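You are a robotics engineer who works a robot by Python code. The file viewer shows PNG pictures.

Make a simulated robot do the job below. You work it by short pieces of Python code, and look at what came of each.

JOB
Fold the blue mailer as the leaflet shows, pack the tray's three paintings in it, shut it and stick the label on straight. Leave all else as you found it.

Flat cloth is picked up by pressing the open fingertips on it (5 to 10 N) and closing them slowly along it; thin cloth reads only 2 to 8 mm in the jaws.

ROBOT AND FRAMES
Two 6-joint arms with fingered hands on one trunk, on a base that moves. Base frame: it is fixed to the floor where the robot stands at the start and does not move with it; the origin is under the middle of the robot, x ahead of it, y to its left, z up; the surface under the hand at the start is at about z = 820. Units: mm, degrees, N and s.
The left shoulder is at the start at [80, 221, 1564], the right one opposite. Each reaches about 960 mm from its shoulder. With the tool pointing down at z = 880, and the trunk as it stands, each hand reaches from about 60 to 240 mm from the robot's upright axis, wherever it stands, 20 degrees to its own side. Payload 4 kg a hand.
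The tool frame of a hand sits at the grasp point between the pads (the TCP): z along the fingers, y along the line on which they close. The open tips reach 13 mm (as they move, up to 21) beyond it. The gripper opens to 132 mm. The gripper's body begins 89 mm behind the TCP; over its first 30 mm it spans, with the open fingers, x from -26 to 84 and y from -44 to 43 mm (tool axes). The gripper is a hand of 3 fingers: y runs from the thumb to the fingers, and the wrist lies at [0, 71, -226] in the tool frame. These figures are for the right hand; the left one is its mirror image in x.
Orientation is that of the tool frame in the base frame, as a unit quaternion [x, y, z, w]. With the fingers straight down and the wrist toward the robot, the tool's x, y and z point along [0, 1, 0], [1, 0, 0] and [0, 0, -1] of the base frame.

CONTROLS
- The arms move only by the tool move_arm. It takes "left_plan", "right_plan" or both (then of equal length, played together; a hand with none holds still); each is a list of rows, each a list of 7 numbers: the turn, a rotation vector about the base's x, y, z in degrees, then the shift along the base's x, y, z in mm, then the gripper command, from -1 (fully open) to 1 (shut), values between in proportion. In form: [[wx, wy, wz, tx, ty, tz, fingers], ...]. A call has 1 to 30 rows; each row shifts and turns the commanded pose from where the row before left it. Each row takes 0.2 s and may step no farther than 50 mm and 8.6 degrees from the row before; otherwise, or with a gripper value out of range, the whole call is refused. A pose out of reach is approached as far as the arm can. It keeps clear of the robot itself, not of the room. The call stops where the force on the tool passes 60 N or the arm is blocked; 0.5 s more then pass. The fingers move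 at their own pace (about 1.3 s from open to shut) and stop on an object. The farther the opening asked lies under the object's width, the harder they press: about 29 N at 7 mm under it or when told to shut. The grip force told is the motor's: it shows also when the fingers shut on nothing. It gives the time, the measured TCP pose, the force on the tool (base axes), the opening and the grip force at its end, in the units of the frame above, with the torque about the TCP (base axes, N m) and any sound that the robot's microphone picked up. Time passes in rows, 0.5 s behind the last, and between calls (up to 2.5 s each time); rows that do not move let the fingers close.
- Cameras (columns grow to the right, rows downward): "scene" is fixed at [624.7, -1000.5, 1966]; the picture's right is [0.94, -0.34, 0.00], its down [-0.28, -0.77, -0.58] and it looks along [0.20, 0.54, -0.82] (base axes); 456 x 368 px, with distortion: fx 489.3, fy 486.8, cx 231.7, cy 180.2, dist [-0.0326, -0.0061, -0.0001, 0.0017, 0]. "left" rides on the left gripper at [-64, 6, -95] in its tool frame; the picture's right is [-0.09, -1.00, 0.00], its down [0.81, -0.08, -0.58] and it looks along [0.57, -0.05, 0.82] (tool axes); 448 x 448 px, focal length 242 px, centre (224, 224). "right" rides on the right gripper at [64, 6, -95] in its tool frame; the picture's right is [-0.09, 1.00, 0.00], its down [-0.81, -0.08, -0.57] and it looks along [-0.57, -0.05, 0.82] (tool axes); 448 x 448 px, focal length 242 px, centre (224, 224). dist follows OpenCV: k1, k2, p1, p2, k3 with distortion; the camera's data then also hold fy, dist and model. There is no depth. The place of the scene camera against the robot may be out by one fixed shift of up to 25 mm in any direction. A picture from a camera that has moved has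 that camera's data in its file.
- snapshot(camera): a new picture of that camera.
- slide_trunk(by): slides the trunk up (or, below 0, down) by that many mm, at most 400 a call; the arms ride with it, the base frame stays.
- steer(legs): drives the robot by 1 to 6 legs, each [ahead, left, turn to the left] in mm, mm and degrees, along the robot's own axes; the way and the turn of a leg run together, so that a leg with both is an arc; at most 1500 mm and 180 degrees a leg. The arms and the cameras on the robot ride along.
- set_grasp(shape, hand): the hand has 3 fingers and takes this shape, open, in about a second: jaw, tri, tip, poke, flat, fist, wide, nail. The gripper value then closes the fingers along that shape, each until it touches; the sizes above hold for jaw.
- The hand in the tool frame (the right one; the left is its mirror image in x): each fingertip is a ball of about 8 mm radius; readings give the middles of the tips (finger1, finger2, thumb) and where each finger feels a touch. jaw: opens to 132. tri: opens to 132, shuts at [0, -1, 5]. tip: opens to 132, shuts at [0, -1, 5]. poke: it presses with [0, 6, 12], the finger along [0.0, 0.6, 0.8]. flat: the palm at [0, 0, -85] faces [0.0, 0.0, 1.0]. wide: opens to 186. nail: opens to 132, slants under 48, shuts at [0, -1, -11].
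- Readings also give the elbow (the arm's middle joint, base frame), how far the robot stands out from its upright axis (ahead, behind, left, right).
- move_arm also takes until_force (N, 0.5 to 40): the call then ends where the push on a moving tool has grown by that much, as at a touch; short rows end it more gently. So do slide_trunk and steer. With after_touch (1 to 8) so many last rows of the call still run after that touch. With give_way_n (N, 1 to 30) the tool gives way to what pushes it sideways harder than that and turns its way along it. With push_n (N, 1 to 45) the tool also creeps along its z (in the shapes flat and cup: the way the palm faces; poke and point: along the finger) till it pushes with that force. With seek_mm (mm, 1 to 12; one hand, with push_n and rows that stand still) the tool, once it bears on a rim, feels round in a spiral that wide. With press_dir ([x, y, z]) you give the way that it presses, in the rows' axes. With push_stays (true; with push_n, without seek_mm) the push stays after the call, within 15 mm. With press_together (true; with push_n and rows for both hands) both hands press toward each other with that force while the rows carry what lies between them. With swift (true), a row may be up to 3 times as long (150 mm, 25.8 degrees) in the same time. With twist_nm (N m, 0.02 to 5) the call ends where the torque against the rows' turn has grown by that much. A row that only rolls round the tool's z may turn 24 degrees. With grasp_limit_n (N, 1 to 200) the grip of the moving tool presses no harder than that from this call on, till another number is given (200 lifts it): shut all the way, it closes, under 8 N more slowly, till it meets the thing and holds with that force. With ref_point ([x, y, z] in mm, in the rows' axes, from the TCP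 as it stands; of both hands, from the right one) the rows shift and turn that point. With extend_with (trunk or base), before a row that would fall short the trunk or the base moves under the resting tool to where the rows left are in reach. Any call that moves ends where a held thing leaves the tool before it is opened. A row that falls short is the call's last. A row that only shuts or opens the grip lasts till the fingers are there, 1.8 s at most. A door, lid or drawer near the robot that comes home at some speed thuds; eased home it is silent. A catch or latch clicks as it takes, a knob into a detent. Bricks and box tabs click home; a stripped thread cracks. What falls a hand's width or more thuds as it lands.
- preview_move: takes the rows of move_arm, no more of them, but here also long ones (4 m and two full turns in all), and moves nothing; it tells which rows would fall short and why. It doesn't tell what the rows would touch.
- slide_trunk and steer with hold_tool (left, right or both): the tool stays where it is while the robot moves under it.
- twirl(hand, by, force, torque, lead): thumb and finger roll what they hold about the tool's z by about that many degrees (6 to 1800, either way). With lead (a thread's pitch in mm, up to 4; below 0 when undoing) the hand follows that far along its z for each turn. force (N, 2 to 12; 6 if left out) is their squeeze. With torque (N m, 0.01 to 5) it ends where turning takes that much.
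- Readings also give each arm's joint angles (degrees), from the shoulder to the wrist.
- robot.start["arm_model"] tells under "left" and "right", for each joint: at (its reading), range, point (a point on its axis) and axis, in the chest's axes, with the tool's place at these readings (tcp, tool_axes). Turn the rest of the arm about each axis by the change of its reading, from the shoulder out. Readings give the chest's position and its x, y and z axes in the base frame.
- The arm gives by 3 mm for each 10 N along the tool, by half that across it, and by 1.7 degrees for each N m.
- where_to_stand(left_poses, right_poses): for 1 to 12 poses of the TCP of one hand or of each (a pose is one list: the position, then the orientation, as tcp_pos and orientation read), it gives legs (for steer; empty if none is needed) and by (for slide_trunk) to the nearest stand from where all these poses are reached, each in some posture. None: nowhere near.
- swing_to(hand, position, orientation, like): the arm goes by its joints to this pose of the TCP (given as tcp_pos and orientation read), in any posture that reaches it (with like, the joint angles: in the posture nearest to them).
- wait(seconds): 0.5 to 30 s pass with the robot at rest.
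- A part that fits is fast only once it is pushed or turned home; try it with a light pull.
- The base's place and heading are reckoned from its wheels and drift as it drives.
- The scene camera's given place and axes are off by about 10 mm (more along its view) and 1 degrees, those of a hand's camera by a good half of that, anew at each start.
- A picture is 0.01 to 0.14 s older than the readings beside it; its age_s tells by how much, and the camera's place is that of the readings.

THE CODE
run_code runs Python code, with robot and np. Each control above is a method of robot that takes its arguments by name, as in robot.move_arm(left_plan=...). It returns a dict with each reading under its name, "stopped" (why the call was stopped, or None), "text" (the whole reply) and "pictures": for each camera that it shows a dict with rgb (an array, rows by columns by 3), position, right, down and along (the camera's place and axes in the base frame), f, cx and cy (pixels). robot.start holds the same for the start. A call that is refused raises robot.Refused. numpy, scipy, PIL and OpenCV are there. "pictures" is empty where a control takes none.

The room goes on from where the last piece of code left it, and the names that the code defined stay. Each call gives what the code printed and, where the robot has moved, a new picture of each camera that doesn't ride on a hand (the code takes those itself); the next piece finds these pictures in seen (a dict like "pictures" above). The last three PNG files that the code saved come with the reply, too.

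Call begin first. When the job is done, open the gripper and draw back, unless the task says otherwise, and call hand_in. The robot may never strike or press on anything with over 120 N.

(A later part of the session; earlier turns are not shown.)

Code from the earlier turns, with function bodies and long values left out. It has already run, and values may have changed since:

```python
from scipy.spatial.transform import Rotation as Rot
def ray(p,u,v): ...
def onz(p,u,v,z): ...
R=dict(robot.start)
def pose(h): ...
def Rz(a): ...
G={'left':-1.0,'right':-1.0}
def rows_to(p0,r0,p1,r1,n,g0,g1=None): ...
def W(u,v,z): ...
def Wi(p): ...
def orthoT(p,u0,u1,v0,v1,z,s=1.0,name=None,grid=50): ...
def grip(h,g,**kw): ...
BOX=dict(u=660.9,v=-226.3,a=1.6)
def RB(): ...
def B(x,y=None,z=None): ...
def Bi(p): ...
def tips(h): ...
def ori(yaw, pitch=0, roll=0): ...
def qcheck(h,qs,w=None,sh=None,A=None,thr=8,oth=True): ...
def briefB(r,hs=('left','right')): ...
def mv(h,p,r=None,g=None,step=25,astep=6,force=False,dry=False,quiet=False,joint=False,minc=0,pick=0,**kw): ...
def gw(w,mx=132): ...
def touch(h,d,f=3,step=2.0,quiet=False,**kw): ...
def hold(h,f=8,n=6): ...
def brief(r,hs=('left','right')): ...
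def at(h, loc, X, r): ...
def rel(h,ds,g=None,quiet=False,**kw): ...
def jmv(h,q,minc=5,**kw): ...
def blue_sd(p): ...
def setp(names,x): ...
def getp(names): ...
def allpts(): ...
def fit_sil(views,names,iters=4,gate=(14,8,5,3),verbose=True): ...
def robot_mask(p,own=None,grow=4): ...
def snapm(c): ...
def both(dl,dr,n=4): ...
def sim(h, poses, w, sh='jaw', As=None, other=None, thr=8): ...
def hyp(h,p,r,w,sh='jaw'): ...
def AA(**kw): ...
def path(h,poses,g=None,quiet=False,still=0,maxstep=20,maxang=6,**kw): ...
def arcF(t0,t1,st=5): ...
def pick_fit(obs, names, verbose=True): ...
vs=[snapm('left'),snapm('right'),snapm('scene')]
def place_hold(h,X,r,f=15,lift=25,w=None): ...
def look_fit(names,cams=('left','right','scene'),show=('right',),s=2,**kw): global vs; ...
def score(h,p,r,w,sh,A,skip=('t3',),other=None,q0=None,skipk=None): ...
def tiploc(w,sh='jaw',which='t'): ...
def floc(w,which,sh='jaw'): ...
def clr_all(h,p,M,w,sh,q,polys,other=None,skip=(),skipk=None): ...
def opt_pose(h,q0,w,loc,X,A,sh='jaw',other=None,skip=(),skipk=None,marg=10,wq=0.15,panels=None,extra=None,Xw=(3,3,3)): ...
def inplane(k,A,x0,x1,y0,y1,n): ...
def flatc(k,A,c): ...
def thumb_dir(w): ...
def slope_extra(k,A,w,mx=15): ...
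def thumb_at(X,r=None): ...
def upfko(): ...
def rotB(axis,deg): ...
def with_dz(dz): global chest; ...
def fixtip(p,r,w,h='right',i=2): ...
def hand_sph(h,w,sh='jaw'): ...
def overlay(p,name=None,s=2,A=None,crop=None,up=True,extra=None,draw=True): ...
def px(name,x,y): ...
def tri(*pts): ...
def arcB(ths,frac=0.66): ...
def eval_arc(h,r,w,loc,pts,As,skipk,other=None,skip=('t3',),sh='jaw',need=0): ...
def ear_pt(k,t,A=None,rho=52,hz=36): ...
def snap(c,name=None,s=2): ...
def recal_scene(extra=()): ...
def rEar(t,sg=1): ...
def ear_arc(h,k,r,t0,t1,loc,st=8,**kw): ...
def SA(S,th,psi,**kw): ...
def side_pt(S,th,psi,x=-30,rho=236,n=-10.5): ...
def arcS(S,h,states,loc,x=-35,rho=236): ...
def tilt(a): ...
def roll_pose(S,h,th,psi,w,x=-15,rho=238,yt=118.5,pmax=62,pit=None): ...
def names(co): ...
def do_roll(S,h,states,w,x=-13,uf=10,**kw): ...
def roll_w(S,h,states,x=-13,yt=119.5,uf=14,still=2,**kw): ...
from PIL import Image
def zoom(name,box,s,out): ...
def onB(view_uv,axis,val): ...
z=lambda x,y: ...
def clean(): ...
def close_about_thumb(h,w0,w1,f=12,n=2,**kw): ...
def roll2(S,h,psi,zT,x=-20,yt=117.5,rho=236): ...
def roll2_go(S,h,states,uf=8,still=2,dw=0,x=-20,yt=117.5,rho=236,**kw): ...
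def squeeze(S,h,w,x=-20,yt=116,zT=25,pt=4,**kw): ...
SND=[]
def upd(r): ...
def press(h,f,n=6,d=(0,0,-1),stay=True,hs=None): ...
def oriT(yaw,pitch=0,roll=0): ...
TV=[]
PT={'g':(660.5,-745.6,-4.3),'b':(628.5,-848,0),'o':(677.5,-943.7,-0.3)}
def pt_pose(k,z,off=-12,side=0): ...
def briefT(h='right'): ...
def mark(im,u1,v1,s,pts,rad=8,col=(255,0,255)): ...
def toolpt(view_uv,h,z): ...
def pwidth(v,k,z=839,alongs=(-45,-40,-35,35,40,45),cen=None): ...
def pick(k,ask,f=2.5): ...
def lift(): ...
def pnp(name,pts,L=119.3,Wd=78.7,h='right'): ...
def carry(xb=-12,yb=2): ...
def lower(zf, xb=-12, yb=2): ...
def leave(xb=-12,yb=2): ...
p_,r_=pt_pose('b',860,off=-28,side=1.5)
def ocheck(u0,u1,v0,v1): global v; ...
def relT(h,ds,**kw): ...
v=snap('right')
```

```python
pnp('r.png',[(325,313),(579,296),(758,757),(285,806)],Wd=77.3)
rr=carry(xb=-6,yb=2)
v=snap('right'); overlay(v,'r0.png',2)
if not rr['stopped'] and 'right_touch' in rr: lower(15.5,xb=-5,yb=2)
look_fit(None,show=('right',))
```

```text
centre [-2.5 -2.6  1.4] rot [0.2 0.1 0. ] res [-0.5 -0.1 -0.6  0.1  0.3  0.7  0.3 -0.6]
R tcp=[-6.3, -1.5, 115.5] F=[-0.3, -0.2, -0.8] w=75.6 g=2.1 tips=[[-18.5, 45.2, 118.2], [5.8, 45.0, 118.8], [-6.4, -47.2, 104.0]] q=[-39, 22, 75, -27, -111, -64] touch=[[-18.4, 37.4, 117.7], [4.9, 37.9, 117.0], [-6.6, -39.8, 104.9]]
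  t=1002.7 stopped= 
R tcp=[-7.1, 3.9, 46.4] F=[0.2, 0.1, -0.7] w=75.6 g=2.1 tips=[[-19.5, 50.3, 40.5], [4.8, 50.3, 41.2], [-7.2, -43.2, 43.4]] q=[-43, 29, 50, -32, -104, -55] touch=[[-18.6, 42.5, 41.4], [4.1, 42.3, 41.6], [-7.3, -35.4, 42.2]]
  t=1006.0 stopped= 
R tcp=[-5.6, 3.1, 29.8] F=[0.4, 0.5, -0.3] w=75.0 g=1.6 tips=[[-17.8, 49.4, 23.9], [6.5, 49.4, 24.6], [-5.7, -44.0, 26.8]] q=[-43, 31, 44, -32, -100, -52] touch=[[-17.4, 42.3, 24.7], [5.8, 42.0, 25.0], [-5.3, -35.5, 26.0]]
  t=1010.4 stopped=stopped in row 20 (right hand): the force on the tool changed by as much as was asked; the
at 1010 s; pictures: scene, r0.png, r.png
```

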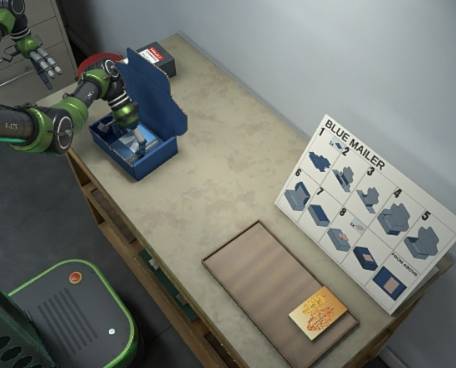

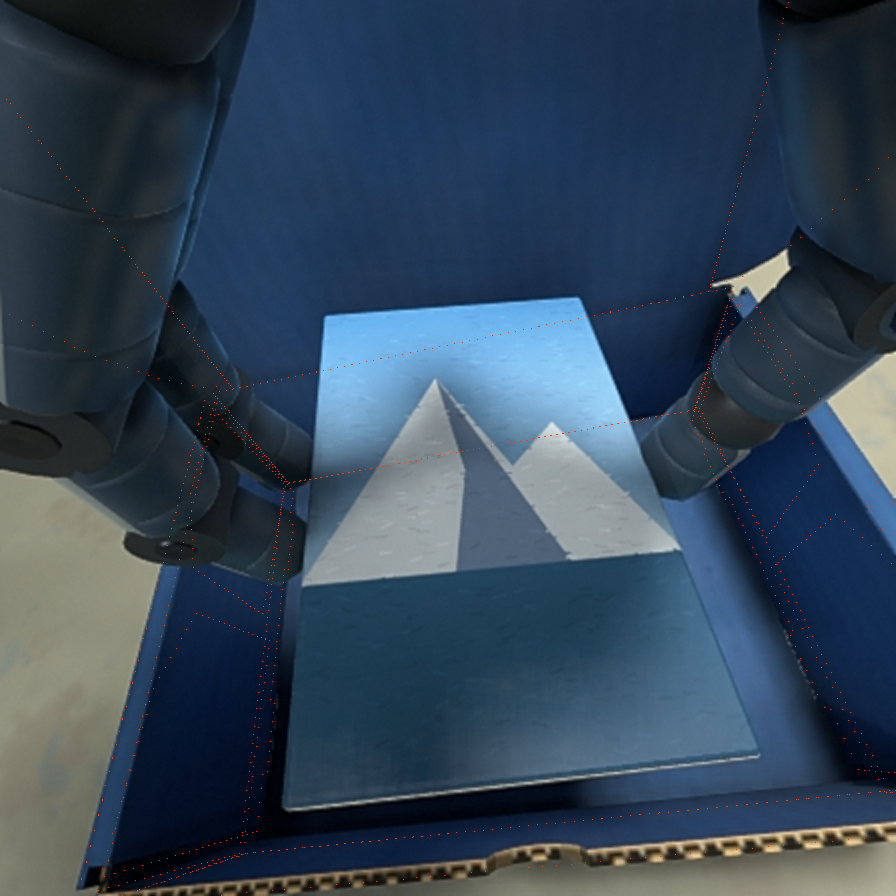

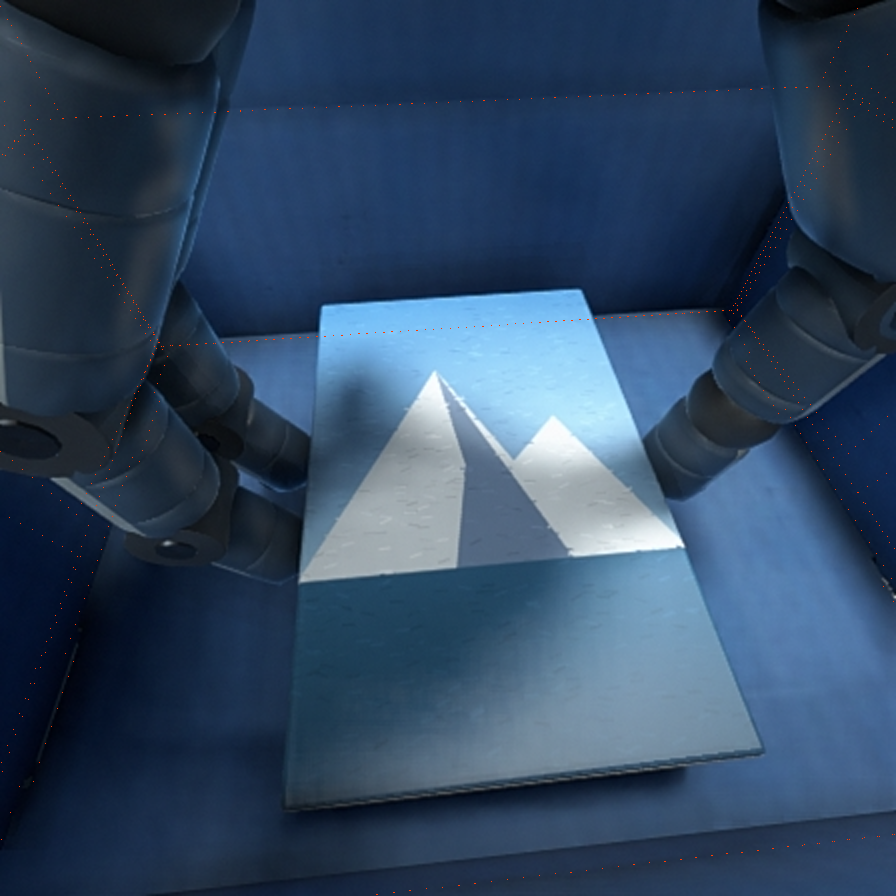

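```python
leave(xb=-6)
print(Bi(tips('left')).round(), R['left_joint angles'])
for dz in (-50,-70):
    with_dz(dz); sim('right',[pt_pose('o',z_,off=-2) for z_ in (900,838)],90,thr=0)
with_dz(0)
```

```text
R tcp=[-6.6, 1.4, 110.8] F=[0.4, 0.4, 0.1] w=93.0 g=0.1 tips=[[-19.0, 55.9, 114.7], [5.2, 56.6, 114.4], [-6.2, -53.5, 97.0]] q=[-39, 22, 74, -27, -111, -64]
  t=1016.7 stopped= 
[[-81. 226. 205.]
 [-57. 225. 204.]
 [-70. 322.  92.]] [39.7, 1.7, 0.0, 101.7, 8.8, -108.8, -121.0]
0 [ -27. -730.   80.] [  38   36   53  -34  -66 -120] {}
1 [ -27. -730.   18.] [  38   41   34  -39  -54 -110] {}
0 [ -27. -730.   80.] [  38   35   57  -33  -69 -122] {}
1 [ -27. -730.   18.] [  38   38   41  -37  -58 -114] {}
at 1020 s; pictures: scene, r0.png
```

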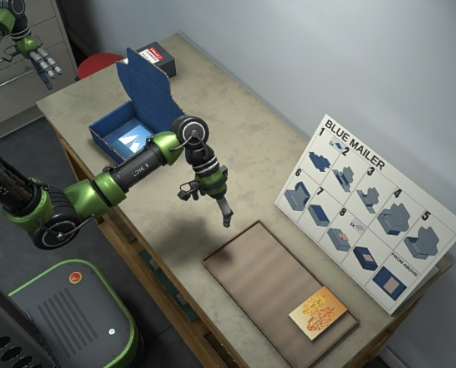

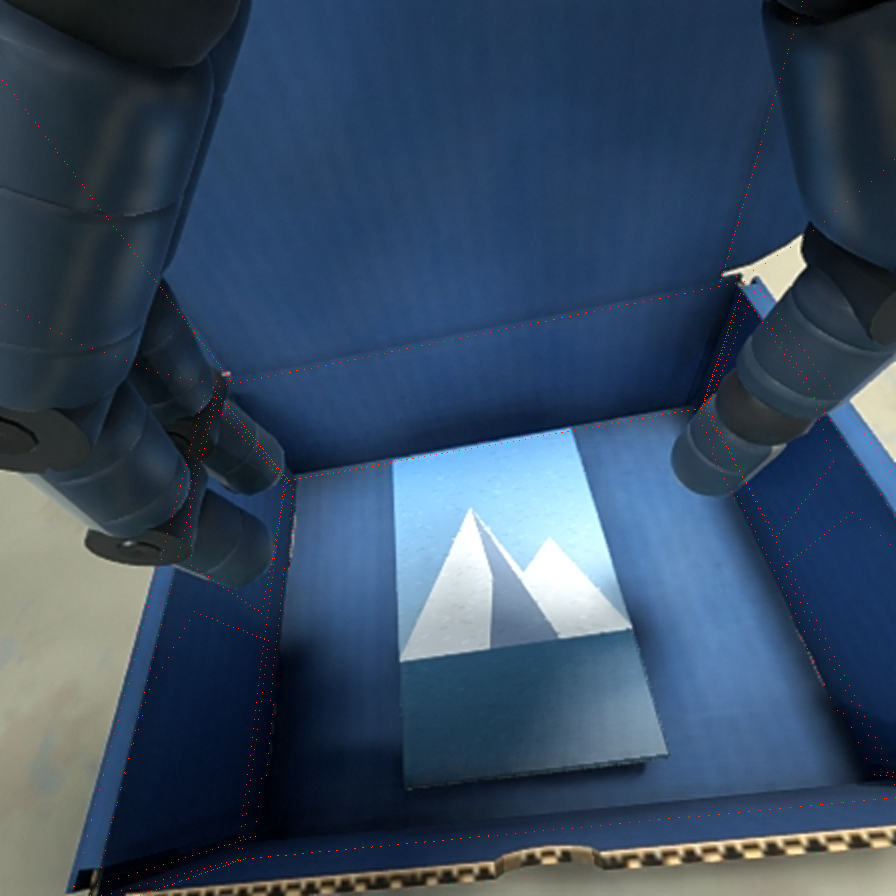

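```python
p,r=pose('right'); path('right',[(W(640,-760,950),oriT(90,0))],maxstep=35,quiet=True)
rr=upd(robot.slide_trunk(by=-55)); upfko(); grip('right',gw(88))
p_,r_=pt_pose('o',895,off=-3,side=2); mv('right',p_,r_,minc=8,quiet=True)
p_,r_=pt_pose('o',860,off=-3,side=2); path('right',[(p_,r_)],maxstep=10,quiet=True,still=2); briefT()
ocheck(590,770,-1030,-850); pwidth(v,'o',alongs=(-45,-35,35,45,50))
```

```text
right tcpT [ 675.  -942.7  857.9] tips [[663.0, -890.2, 853.4], [686.9, -889.5, 853.1], [675.0, -996.0, 854.0]] F [-0.7, -0.8, 0.8] w 87.7 g 0.0 None
widths [80.  80.3 79.9 79.7 79.9] mid [-1.1 -1.1 -1.4 -1.6 -1.7]
at 1028 s; pictures: scene, r.png, o.png
```

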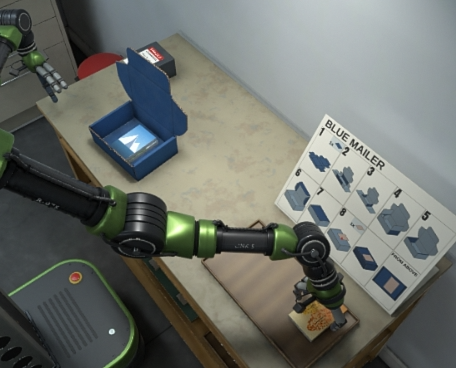

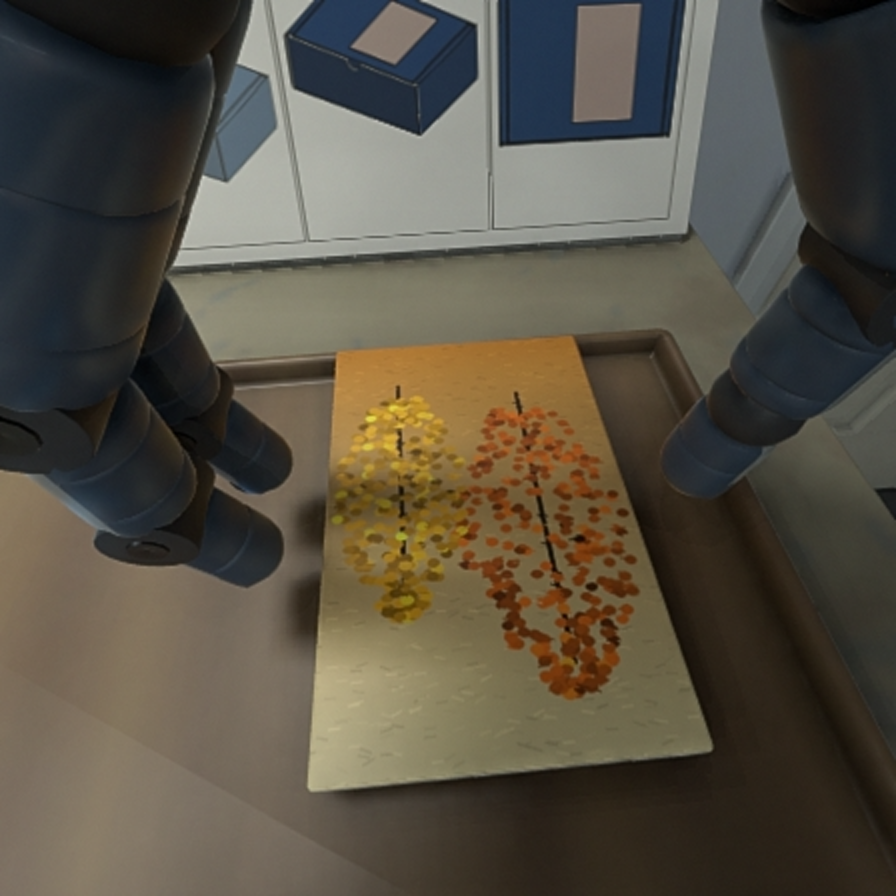

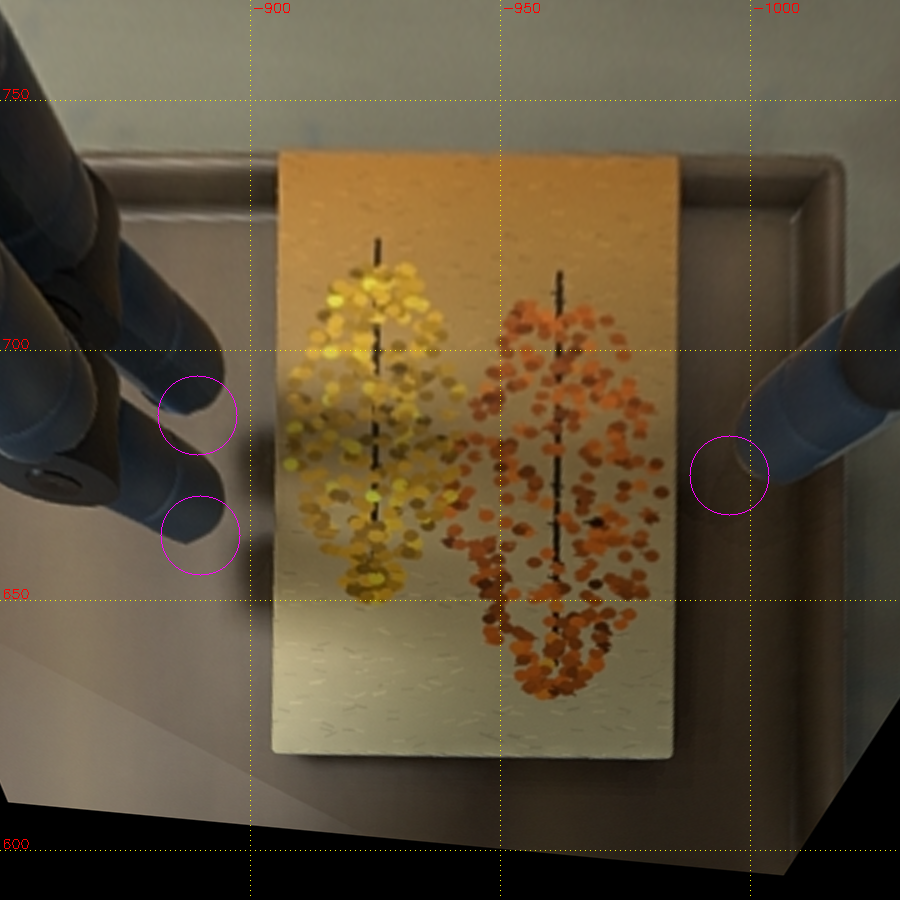

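```python
relT('right',[[0.7,-0.8,0]]*2,quiet=True)
if pick('o',75,f=2.0): lift()
v=snap('right'); overlay(v,'r.png',2,draw=False)
```

```text
right tcpT [ 677.9 -942.4  839.1] tips [[665.6, -890.6, 834.1], [690.2, -890.4, 834.5], [677.8, -995.7, 835.1]] F [-0.2, -0.1, 0.5] w 87.5 g 0.0 stopped in row 23 (right hand): the force on the tool changed by as much as was asked; the commanded pose now lies on the row's line, as far along as the tool got
right tcpT [ 676.7 -942.2  840. ] tips [[664.5, -895.4, 835.6], [688.4, -896.7, 835.3], [675.5, -988.6, 836.0]] F [0.1, 1.0, -0.5] w 75.2 g 1.2 None
[[12.2, 38.6, 5.1], [-11.3, 39.6, 4.2], [-0.3, -39.4, 3.1]]
right tcpT [ 676.4 -943.1  862.9] tips [[664.2, -896.2, 858.5], [688.1, -897.6, 858.2], [675.2, -989.5, 858.9]] F [-0.9, -0.9, -0.3] w 75.2 g 1.2 None
[-0.08, 0.16, -0.18] [[11.0, 39.2, 5.2], [-10.7, 39.1, 5.4], [0.2, -38.9, 4.3]]
at 1039 s; pictures: scene, r.png
```

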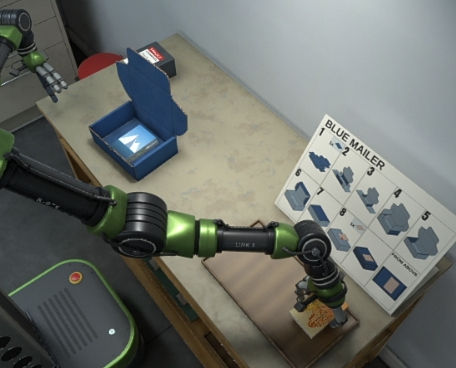

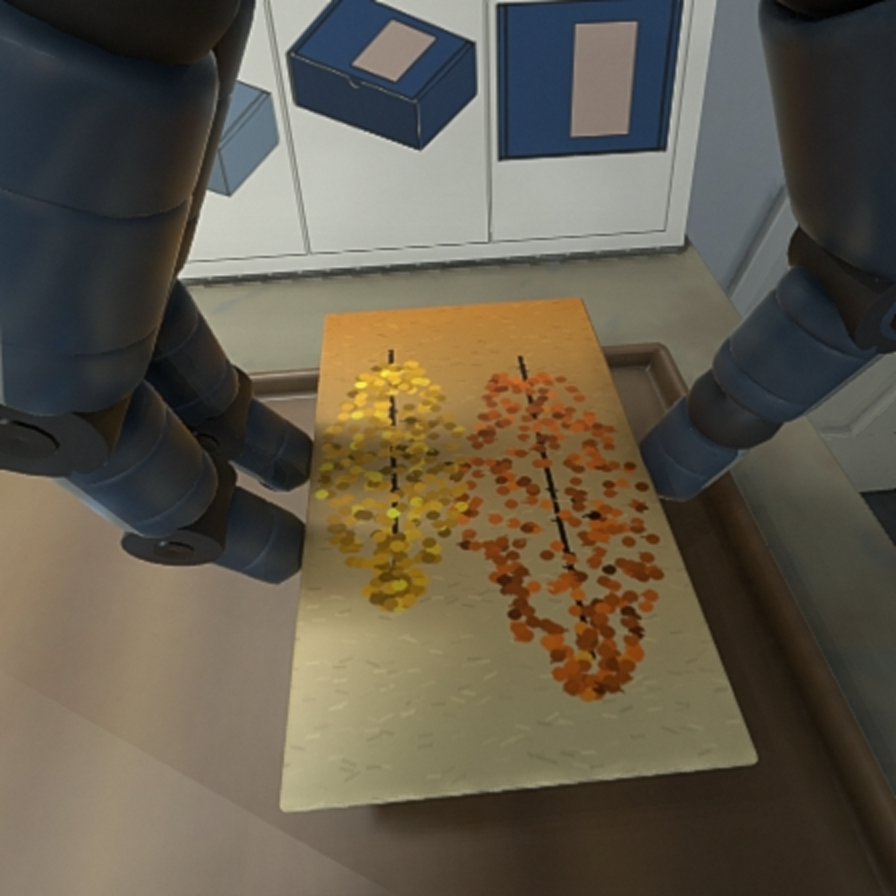

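```python
rr=rel('right',[[0,0,0]]*5,g=gw(70),grasp_limit_n=2.0,quiet=True); briefT()
p,r=pose('right'); path('right',[(np.r_[p[:2],895],r)],maxstep=8,quiet=True,still=2)
vlab=snap('right'); overlay(vlab,'lab.png',2,draw=False)
path('right',[(W(640,-760,895),oriT(90,0))],maxstep=15,quiet=True)
rr=upd(robot.slide_trunk(by=55)); upfko(); briefT()
p,r=pose('right')
rr=path('right',[(W(640,-600,935),oriT(90,0)),(B(-9,-200,115),ori(90,10)),(B(-6,2,115),ori(90,10))],maxstep=15,maxang=3,still=2)
v=snap('right'); overlay(v,'r0.png',2)
```

```text
right tcpT [ 676.4 -943.2  862.9] tips [[664.4, -897.2, 858.7], [688.1, -897.7, 858.2], [675.7, -989.3, 858.2]] F [0.0, -0.7, 0.4] w 74.6 g 2.0 None
right tcpT [ 641.6 -758.3  951. ] tips [[629.7, -712.3, 946.4], [653.4, -712.8, 945.8], [640.8, -804.4, 946.7]] F [-0.7, 0.1, -0.7] w 74.6 g 2.1 None
R tcp=[-25.0, -368.2, 114.5] F=[0.3, -0.0, 0.7] w=70.5 g=0.2 tips=[[-33.6, -323.7, 109.3], [-9.3, -326.8, 109.6], [-28.9, -412.6, 109.3]] q=[0, 7, 93, -39, -97, -98]
  t=1049.2 stopped=stopped in row 14 (right hand): the held thing left the tool; the commanded pose is now th
at 1049 s; pictures: scene, lab.png, r0.png
```

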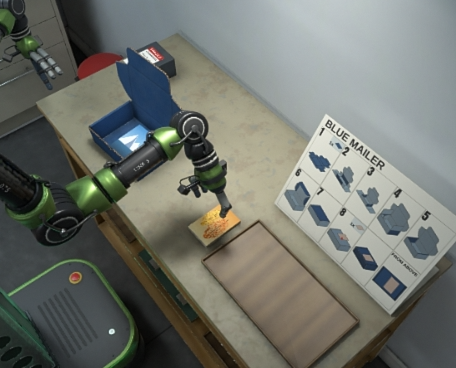

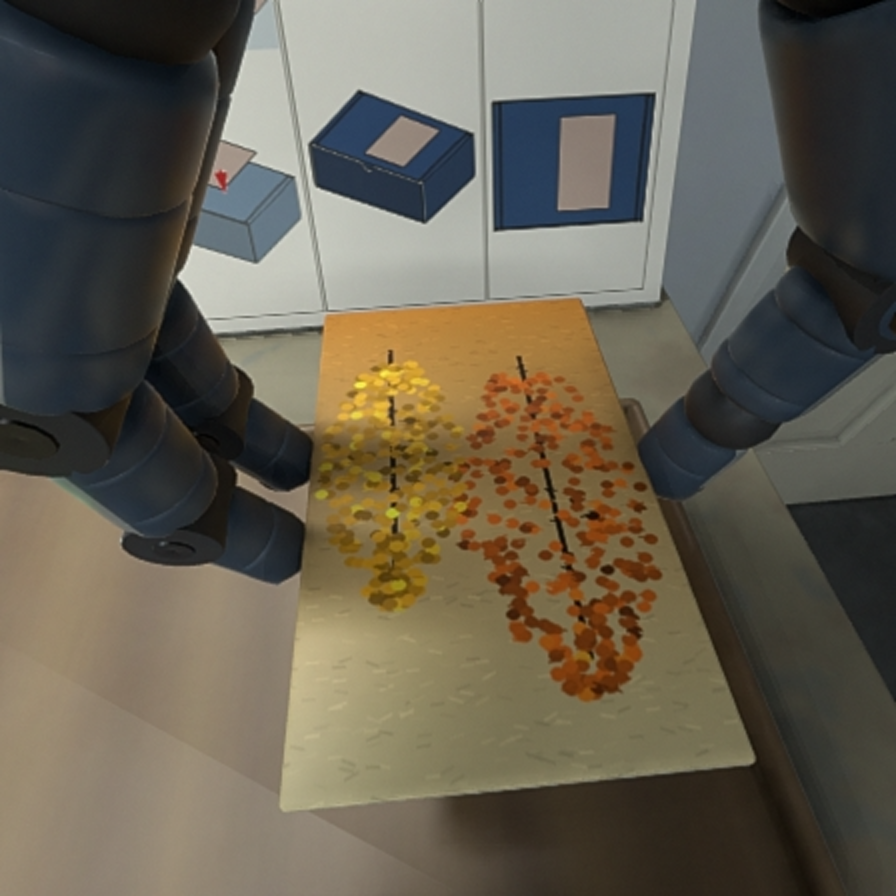

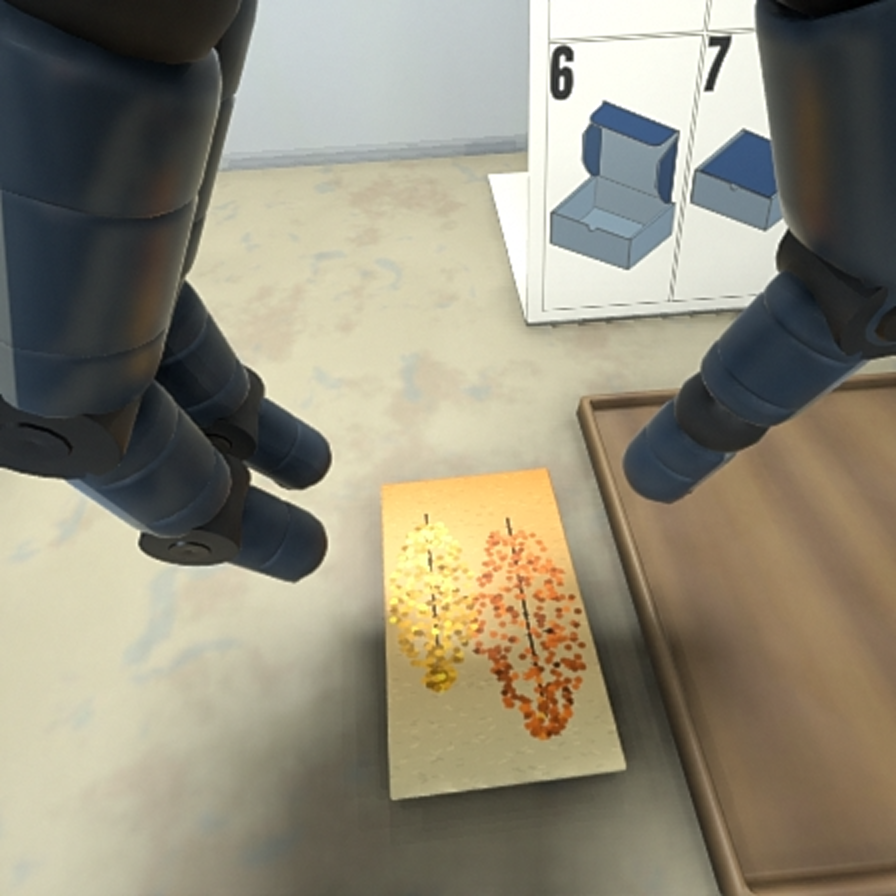

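```python
print(SND)
cs=np.array([Wi(onz(*( (lambda a:(a[0],*a[1]))(px('r0.png',*q))),833)) if False else (lambda a:Wi(a[0]['position']+ray(a[0],*a[1])*(833-a[0]['position'][2])/ray(a[0],*a[1])[2]))(px('r0.png',*q)) for q in [(382,486),(548,469),(625,768),(391,799)]])
print(cs.round(1)); c=cs.mean(0); e=(cs[0]+cs[1]-cs[2]-cs[3]); ang=np.degrees(np.arctan2(e[1],e[0])); print(c,ang,np.linalg.norm(e)/2,np.linalg.norm(cs[0]-cs[1]),np.linalg.norm(cs[2]-cs[3]))
PT['o']=(c[0],c[1],ang); grip('right',gw(92))
p_,r_=pt_pose('o',854,off=-2,side=1); path('right',[(p_+[0,0,40],r_),(p_,r_)],maxstep=12,quiet=True,still=2); briefT()
v=snap('right'); overlay(v,'r.png',2,draw=False)
u1,v1=int(c[0]+90),int(c[1]+90)
Image.fromarray(mark(orthoT(v,u1-180,u1,v1-180,v1,833,5.0,None,50),u1,v1,5.0,Wi(tips('right')))).save('o.png'); pwidth(v,'o',z=833,alongs=(-45,-35,35,45,50))
```

```text
[]
[[ 701.1 -550.   833. ]
 [ 702.8 -628.3  833. ]
 [ 584.5 -630.4  833. ]
 [ 582.4 -552.6  833. ]]
[ 642.70115481 -590.31642874  833.        ] 1.1237876133450333 118.50019589723755 78.38299329598334 77.80633367496947
right tcpT [ 639.7 -590.1  853.5] tips [[626.6, -536.0, 848.9], [650.8, -535.9, 848.2], [640.0, -644.8, 849.3]] F [-0.8, -0.2, 0.2] w 91.1 g 0.2 None
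widths [79.6 79.6 78.8 79.  79.1] mid [-0.4 -0.5 -0.2  0.  -0.2]
at 1053 s; pictures: scene, r.png, o.png
```

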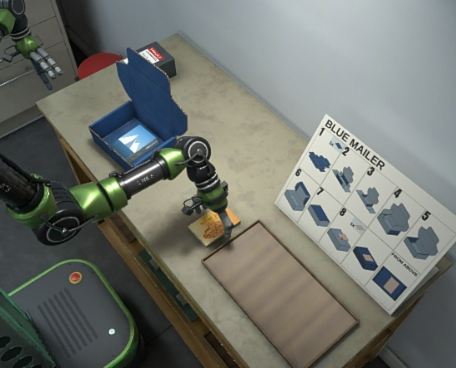

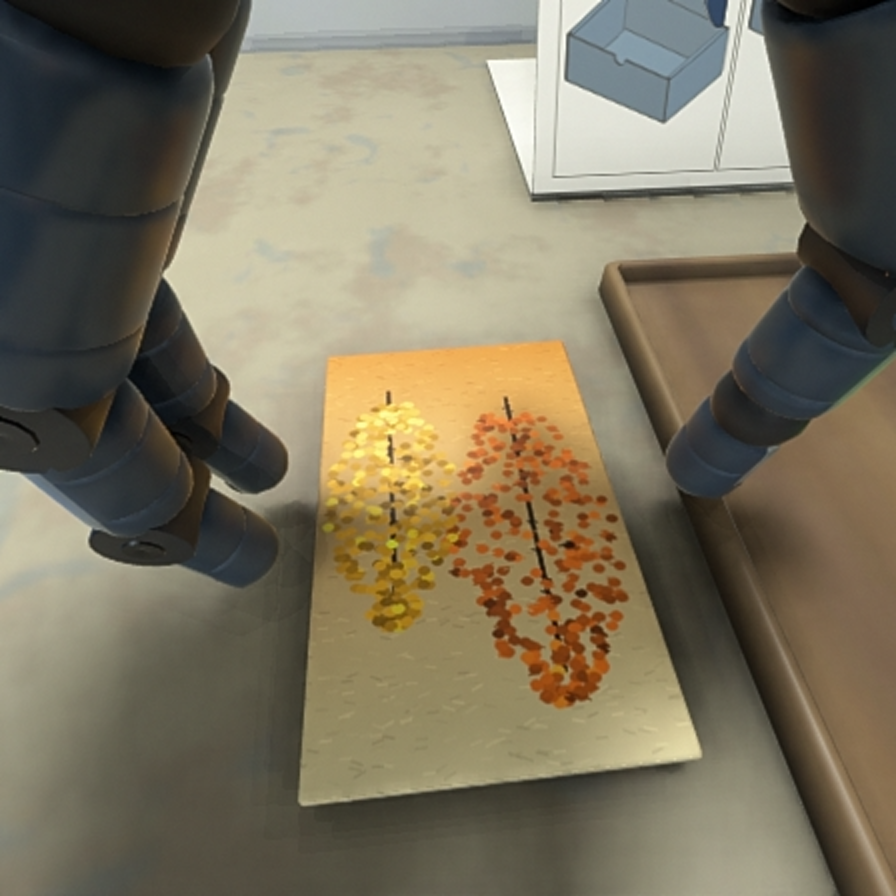

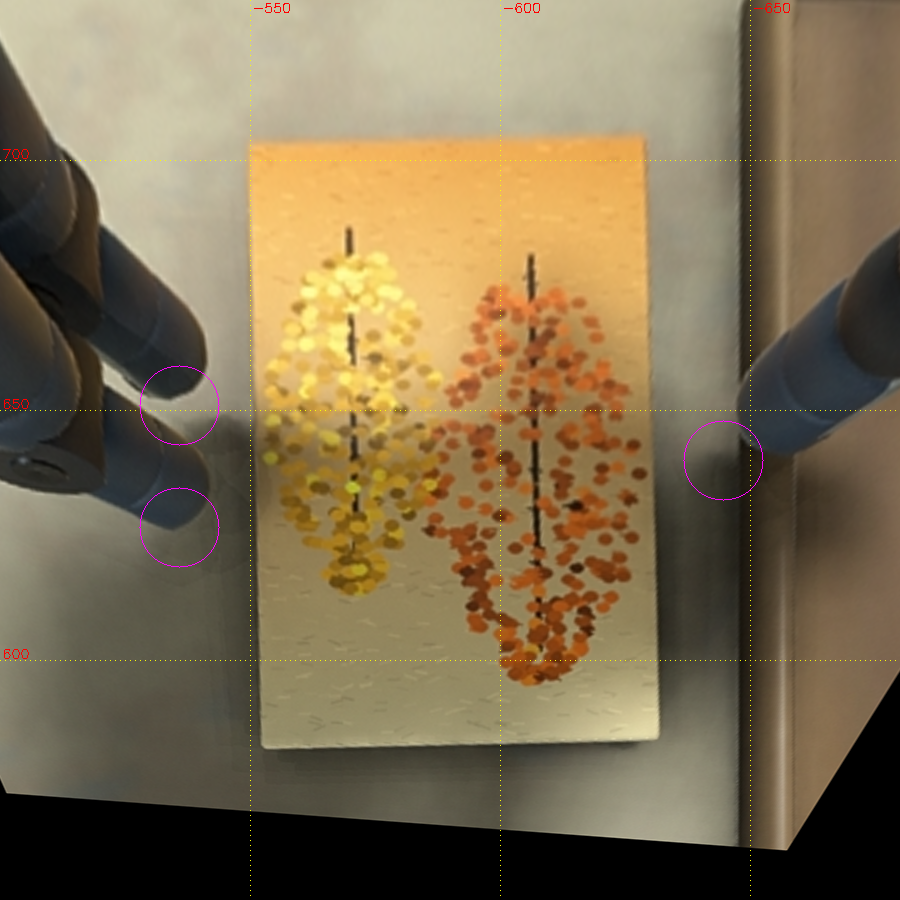

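```python
p_,r_=pt_pose('o',854,off=-1,side=4); r_=oriT(90+PT['o'][2],0.9)
path('right',[(p_,r_)],g=gw(88),maxstep=3,quiet=True,still=3); briefT()
clean(); rr=touch('right',[0,0,-27],2.5,1.0,quiet=True); briefT()
if tips('right')[:,2].max()<832:
    rr=rel('right',[[0,-0.3,0]]*8+[[0,0,0]]*4,g=gw(70),grasp_limit_n=3.0,quiet=True); briefT(); print(rr.get('right_touch'))
    rr=rel('right',[[0,0,2]]*3+[[0,0,0]]*3,quiet=True); briefT(); print(rr.get('right_mean force'),rr.get('right_touch'))
v=snap('right'); overlay(v,'r.png',2,draw=False)
```

```text
right tcpT [ 642.1 -585.6  852.3] tips [[629.0, -532.9, 848.3], [652.7, -533.9, 847.9], [642.9, -639.1, 848.4]] F [-0.2, 0.0, 0.4] w 87.8 g 0.1 None
right tcpT [ 643.1 -585.8  833.5] tips [[629.9, -533.0, 829.4], [653.7, -534.0, 829.0], [643.8, -639.2, 829.7]] F [-1.0, -0.3, 2.3] w 87.1 g 0.0 stopped in row 23 (right hand): the force on the tool changed by as much as was asked; the commanded pose now lies on the row's line, as far along as the tool got
right tcpT [ 642.7 -588.   832.9] tips [[629.3, -543.1, 828.5], [653.4, -543.0, 827.6], [643.1, -634.3, 828.5]] F [0.5, 0.1, 2.5] w 73.5 g 2.9 None
[[13.3, 39.8, 7.2], [-11.4, 39.7, 6.7], [0.1, -44.2, 7.8]]
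right tcpT [ 642.3 -589.5  838.7] tips [[628.8, -544.7, 834.4], [652.9, -544.6, 833.5], [642.8, -635.9, 834.2]] F [-0.9, -0.7, 0.5] w 73.5 g 2.9 None
[0.25, -0.23, -0.39] [[11.7, 37.7, 4.8], [-10.9, 37.8, 4.7], [-0.7, -39.3, 4.3]]
at 1063 s; pictures: scene, r.png
```

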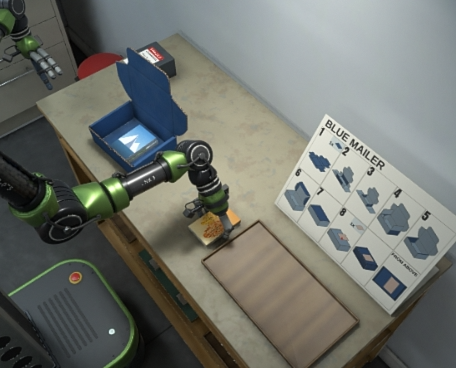

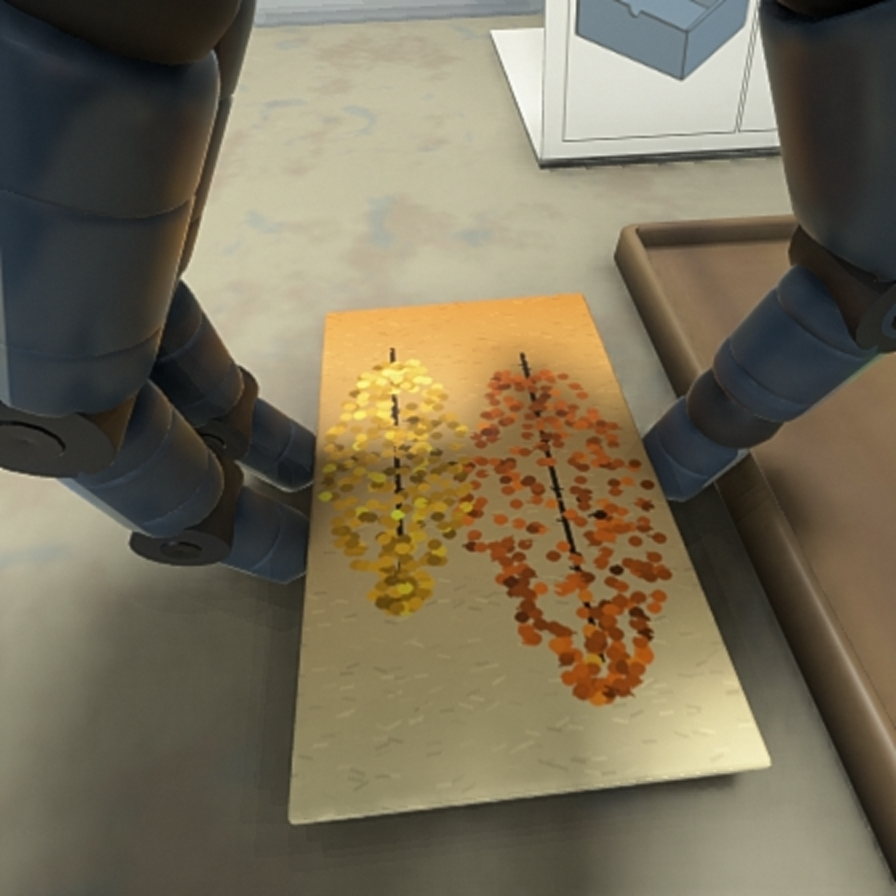

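```python
pnp('r.png',[(326,314),(582,294),(770,766),(289,822)],Wd=76.5)
def smooth(h,wps,v=10,ramp=4,ang=2.0,**kw):
    # piecewise path with eased start and end
    p0,r0_=pose(h); P_=[p0]+[np.array(w[0]) for w in wps]; R_=[r0_]+[w[1] for w in wps]
    from scipy.spatial.transform import Slerp
    L_=np.r_[0,np.cumsum([max(np.linalg.norm(P_[i+1]-P_[i]),np.degrees((R_[i+1]*R_[i].inv()).magnitude())*v/ang,1e-3) for i in range(len(wps))])]
    n=max(2,int(np.ceil(L_[-1]/v))+ramp); w=np.minimum(1,np.minimum(np.arange(1,n+1),np.arange(n,0,-1))/(ramp+1)); s=np.cumsum(w)/w.sum()*L_[-1]
    sl=Slerp(L_,Rot.concatenate(R_)); rows=[]
    for si in np.minimum(s,L_[-1]):
        p1=np.array([np.interp(si,L_,[q[k] for q in P_]) for k in range(3)]); r1=sl(si)
        rows+=rows_to(p0,r0_,p1,r1,1,G[h]); p0,r0_=p1,r1
    clean()
    for i in range(0,len(rows),30):
        rr=upd(robot.move_arm(**{h+'_plan':rows[i:i+30]},**kw))
        if rr['stopped'] or any('out of reach' in k for k in rr): break
    brief(rr,[h]); return rr
sim('right',[(B(-6,-205,20),ori(90,1)),(B(-6,-205,108),ori(90,8)),(B(-6,-100,110),ori(90,10))],74,thr=15)
rr=smooth('right',[(B(-6,-205,21),ori(90,1))],v=9)
v=snap('right'); overlay(v,'r.png',2,draw=False)
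```

```text
centre [-0.3 -1.6  0.3] rot [ 0.5  0.1 -0.2] res [-0.2  0.   0.1  0.1  0.1  0.1  0.  -0.1]
0 [  -6. -205.   20.] [-21  13  70 -38 -93 -74] {'table': (6.9, 't3')}
1 [  -6. -205.  108.] [ -17   10   89  -32 -104  -86] {}
2 [  -6. -100.  110.] [ -29   15   84  -29 -109  -75] {'lid': (13.4, 'cam'), 'wingR': (10.2, 'cam')}
R tcp=[-4.5, -203.3, 20.8] F=[0.4, 0.1, 0.5] w=73.5 g=2.8 tips=[[-17.3, -158.2, 17.1], [6.8, -158.5, 15.9], [-4.8, -249.6, 15.9]] q=[-21, 13, 71, -38, -94, -75] touch=[[-17.1, -165.1, 17.1], [6.9, -164.2, 16.7], [-4.8, -241.7, 16.3]]
  t=1068.1 stopped=
at 1068 s; pictures: scene, r.png
```

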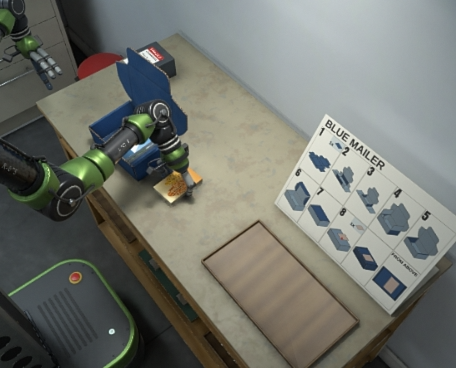

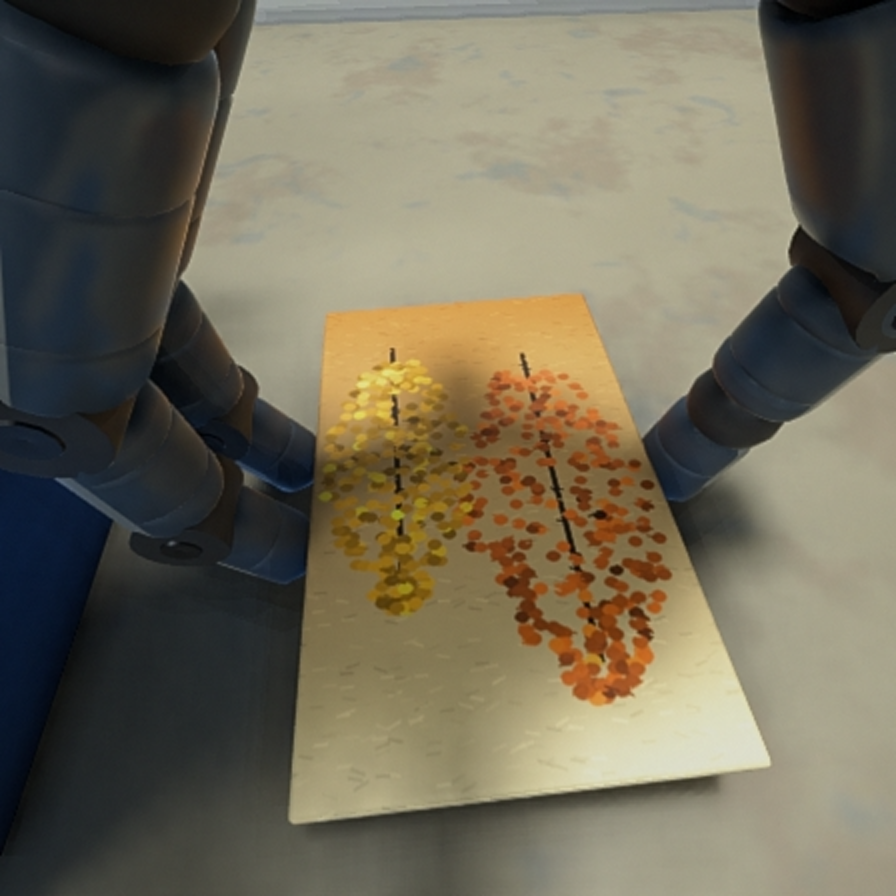

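```python
rr=smooth('right',[(B(-5,-200,85),ori(90,5)),(B(-5,-175,108),ori(90,8)),(B(-5,-30,110),ori(90,10)),(B(-4,0,98),ori(90,8)),(B(-4,2,62),ori(90,1))],v=9,ramp=3)
if not rr['stopped']:
    rr=touch('right',[0,0,-24],2.0,1.0)
look_fit(None,show=('right',))
```

```text
R tcp=[-4.6, -202.4, 51.0] F=[-0.5, -0.4, -0.5] w=70.1 g=0.0 tips=[[-17.0, -159.3, 47.6], [7.2, -158.9, 47.5], [-5.0, -245.7, 44.6]] q=[-20, 11, 78, -36, -98, -79]
  t=1069.9 stopped=stopped in row 7 (right hand): the held thing left the tool; the commanded pose is now the
at 1070 s; pictures: scene, r.png
```

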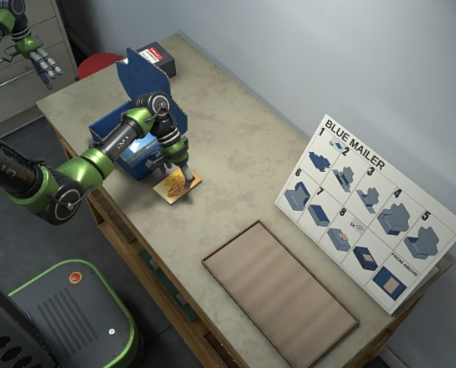

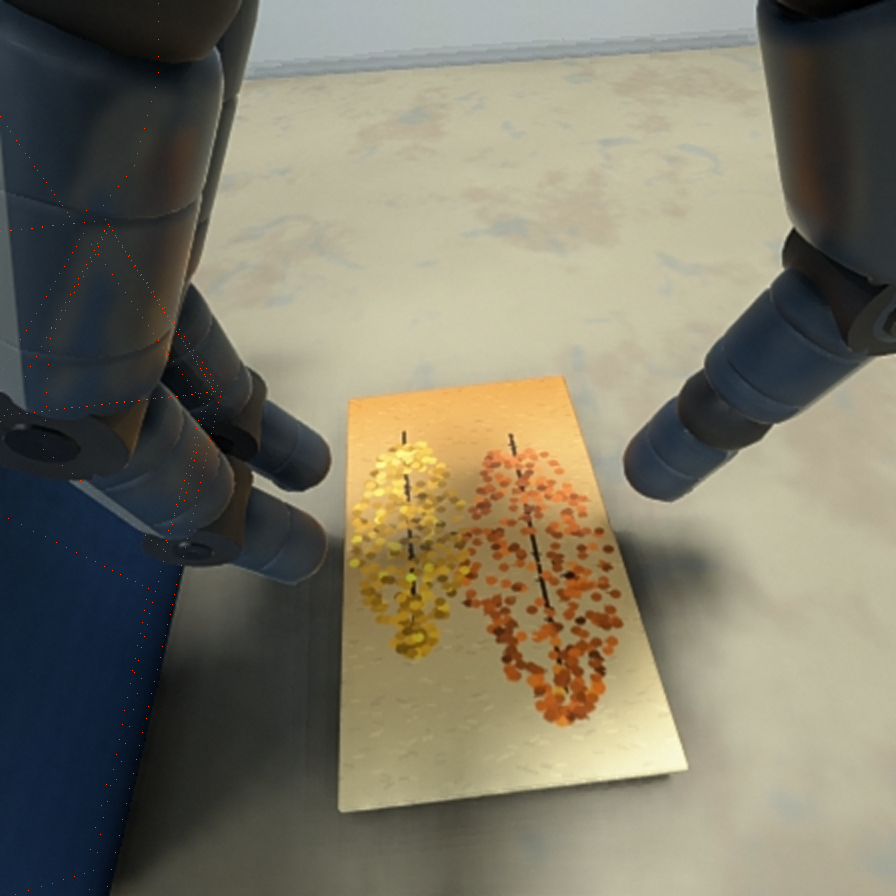

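```python
def onT(view_uv,z):
    a=view_uv; d=ray(a[0],*a[1]); return Wi(a[0]['position']+d*(z-a[0]['position'][2])/d[2])
def loc_paint(name,pts,z=833):
    cs=np.array([onT(px(name,*q),z) for q in pts]); c=cs.mean(0); e=(cs[0]+cs[1]-cs[2]-cs[3]); ang=np.degrees(np.arctan2(e[1],e[0]))
    print(c.round(1),round(ang,1),'L',(np.linalg.norm(e)/2).round(1),'W',np.linalg.norm(cs[0]-cs[1]).round(1),np.linalg.norm(cs[2]-cs[3]).round(1)); return (c[0],c[1],ang)
PT['o']=loc_paint('r.png',[(349,400),(563,376),(688,769),(339,811)])
pwidth(vs[1],'o',z=833,alongs=(-45,-35,35,45,50)); print(R['chest position'],SND); print(R['text'][:600])
overlay(vs[1],'r.png',2,draw=False); zoom('r.png',(320,700,720,840),3,'z1.png')
v=snap('scene'); overlay(v,'s.png',10,crop=(135,140,225,220),draw=False)
```

```text
[ 644.4 -417.   833. ] 6.2 L 119.1 W 77.7 77.9
widths [78.4 78.2 83.  86.4 77.5] mid [0.2 0.1 2.8 4.7 0.1]
[222.3, -225.2, 1503.6] []
clock: 1069.9
left_tcp_pos: [482.5, 227.9, 970.0]
left_orientation: [0.884, 0.199, 0.092, 0.413]
left_force: [0.4, 1.0, 0.0]
left_wrist_torque: [-0.01, -0.03, 0.03]
left_grip_width: 131.0
left_grasp_force: 0.1
left_shape: jaw
left_fingertips: [[-12.0, 74.2, 5.4], [12.0, 74.0, 5.8], [-0.4, -74.7, 3.9]]
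left_joint angles: [39.7, 1.6, 0.0, 101.5, 8.7, -108.5, -121.1]
left_elbow: [247.6, 48.8, 1130.4]
right_tcp_pos: [746.5, -177.5, 871.0]
right_orientation: [-0.219, 0.975, 0.024, -0.008]
right_force: [-0.3, -0.6, -0.5]
right_wrist_torque: [-0.02, -0.02, 0.0]
right_grip_width: 70.1
right_grasp_forc
at 1070 s; pictures: r.png, z1.png, s.png
```

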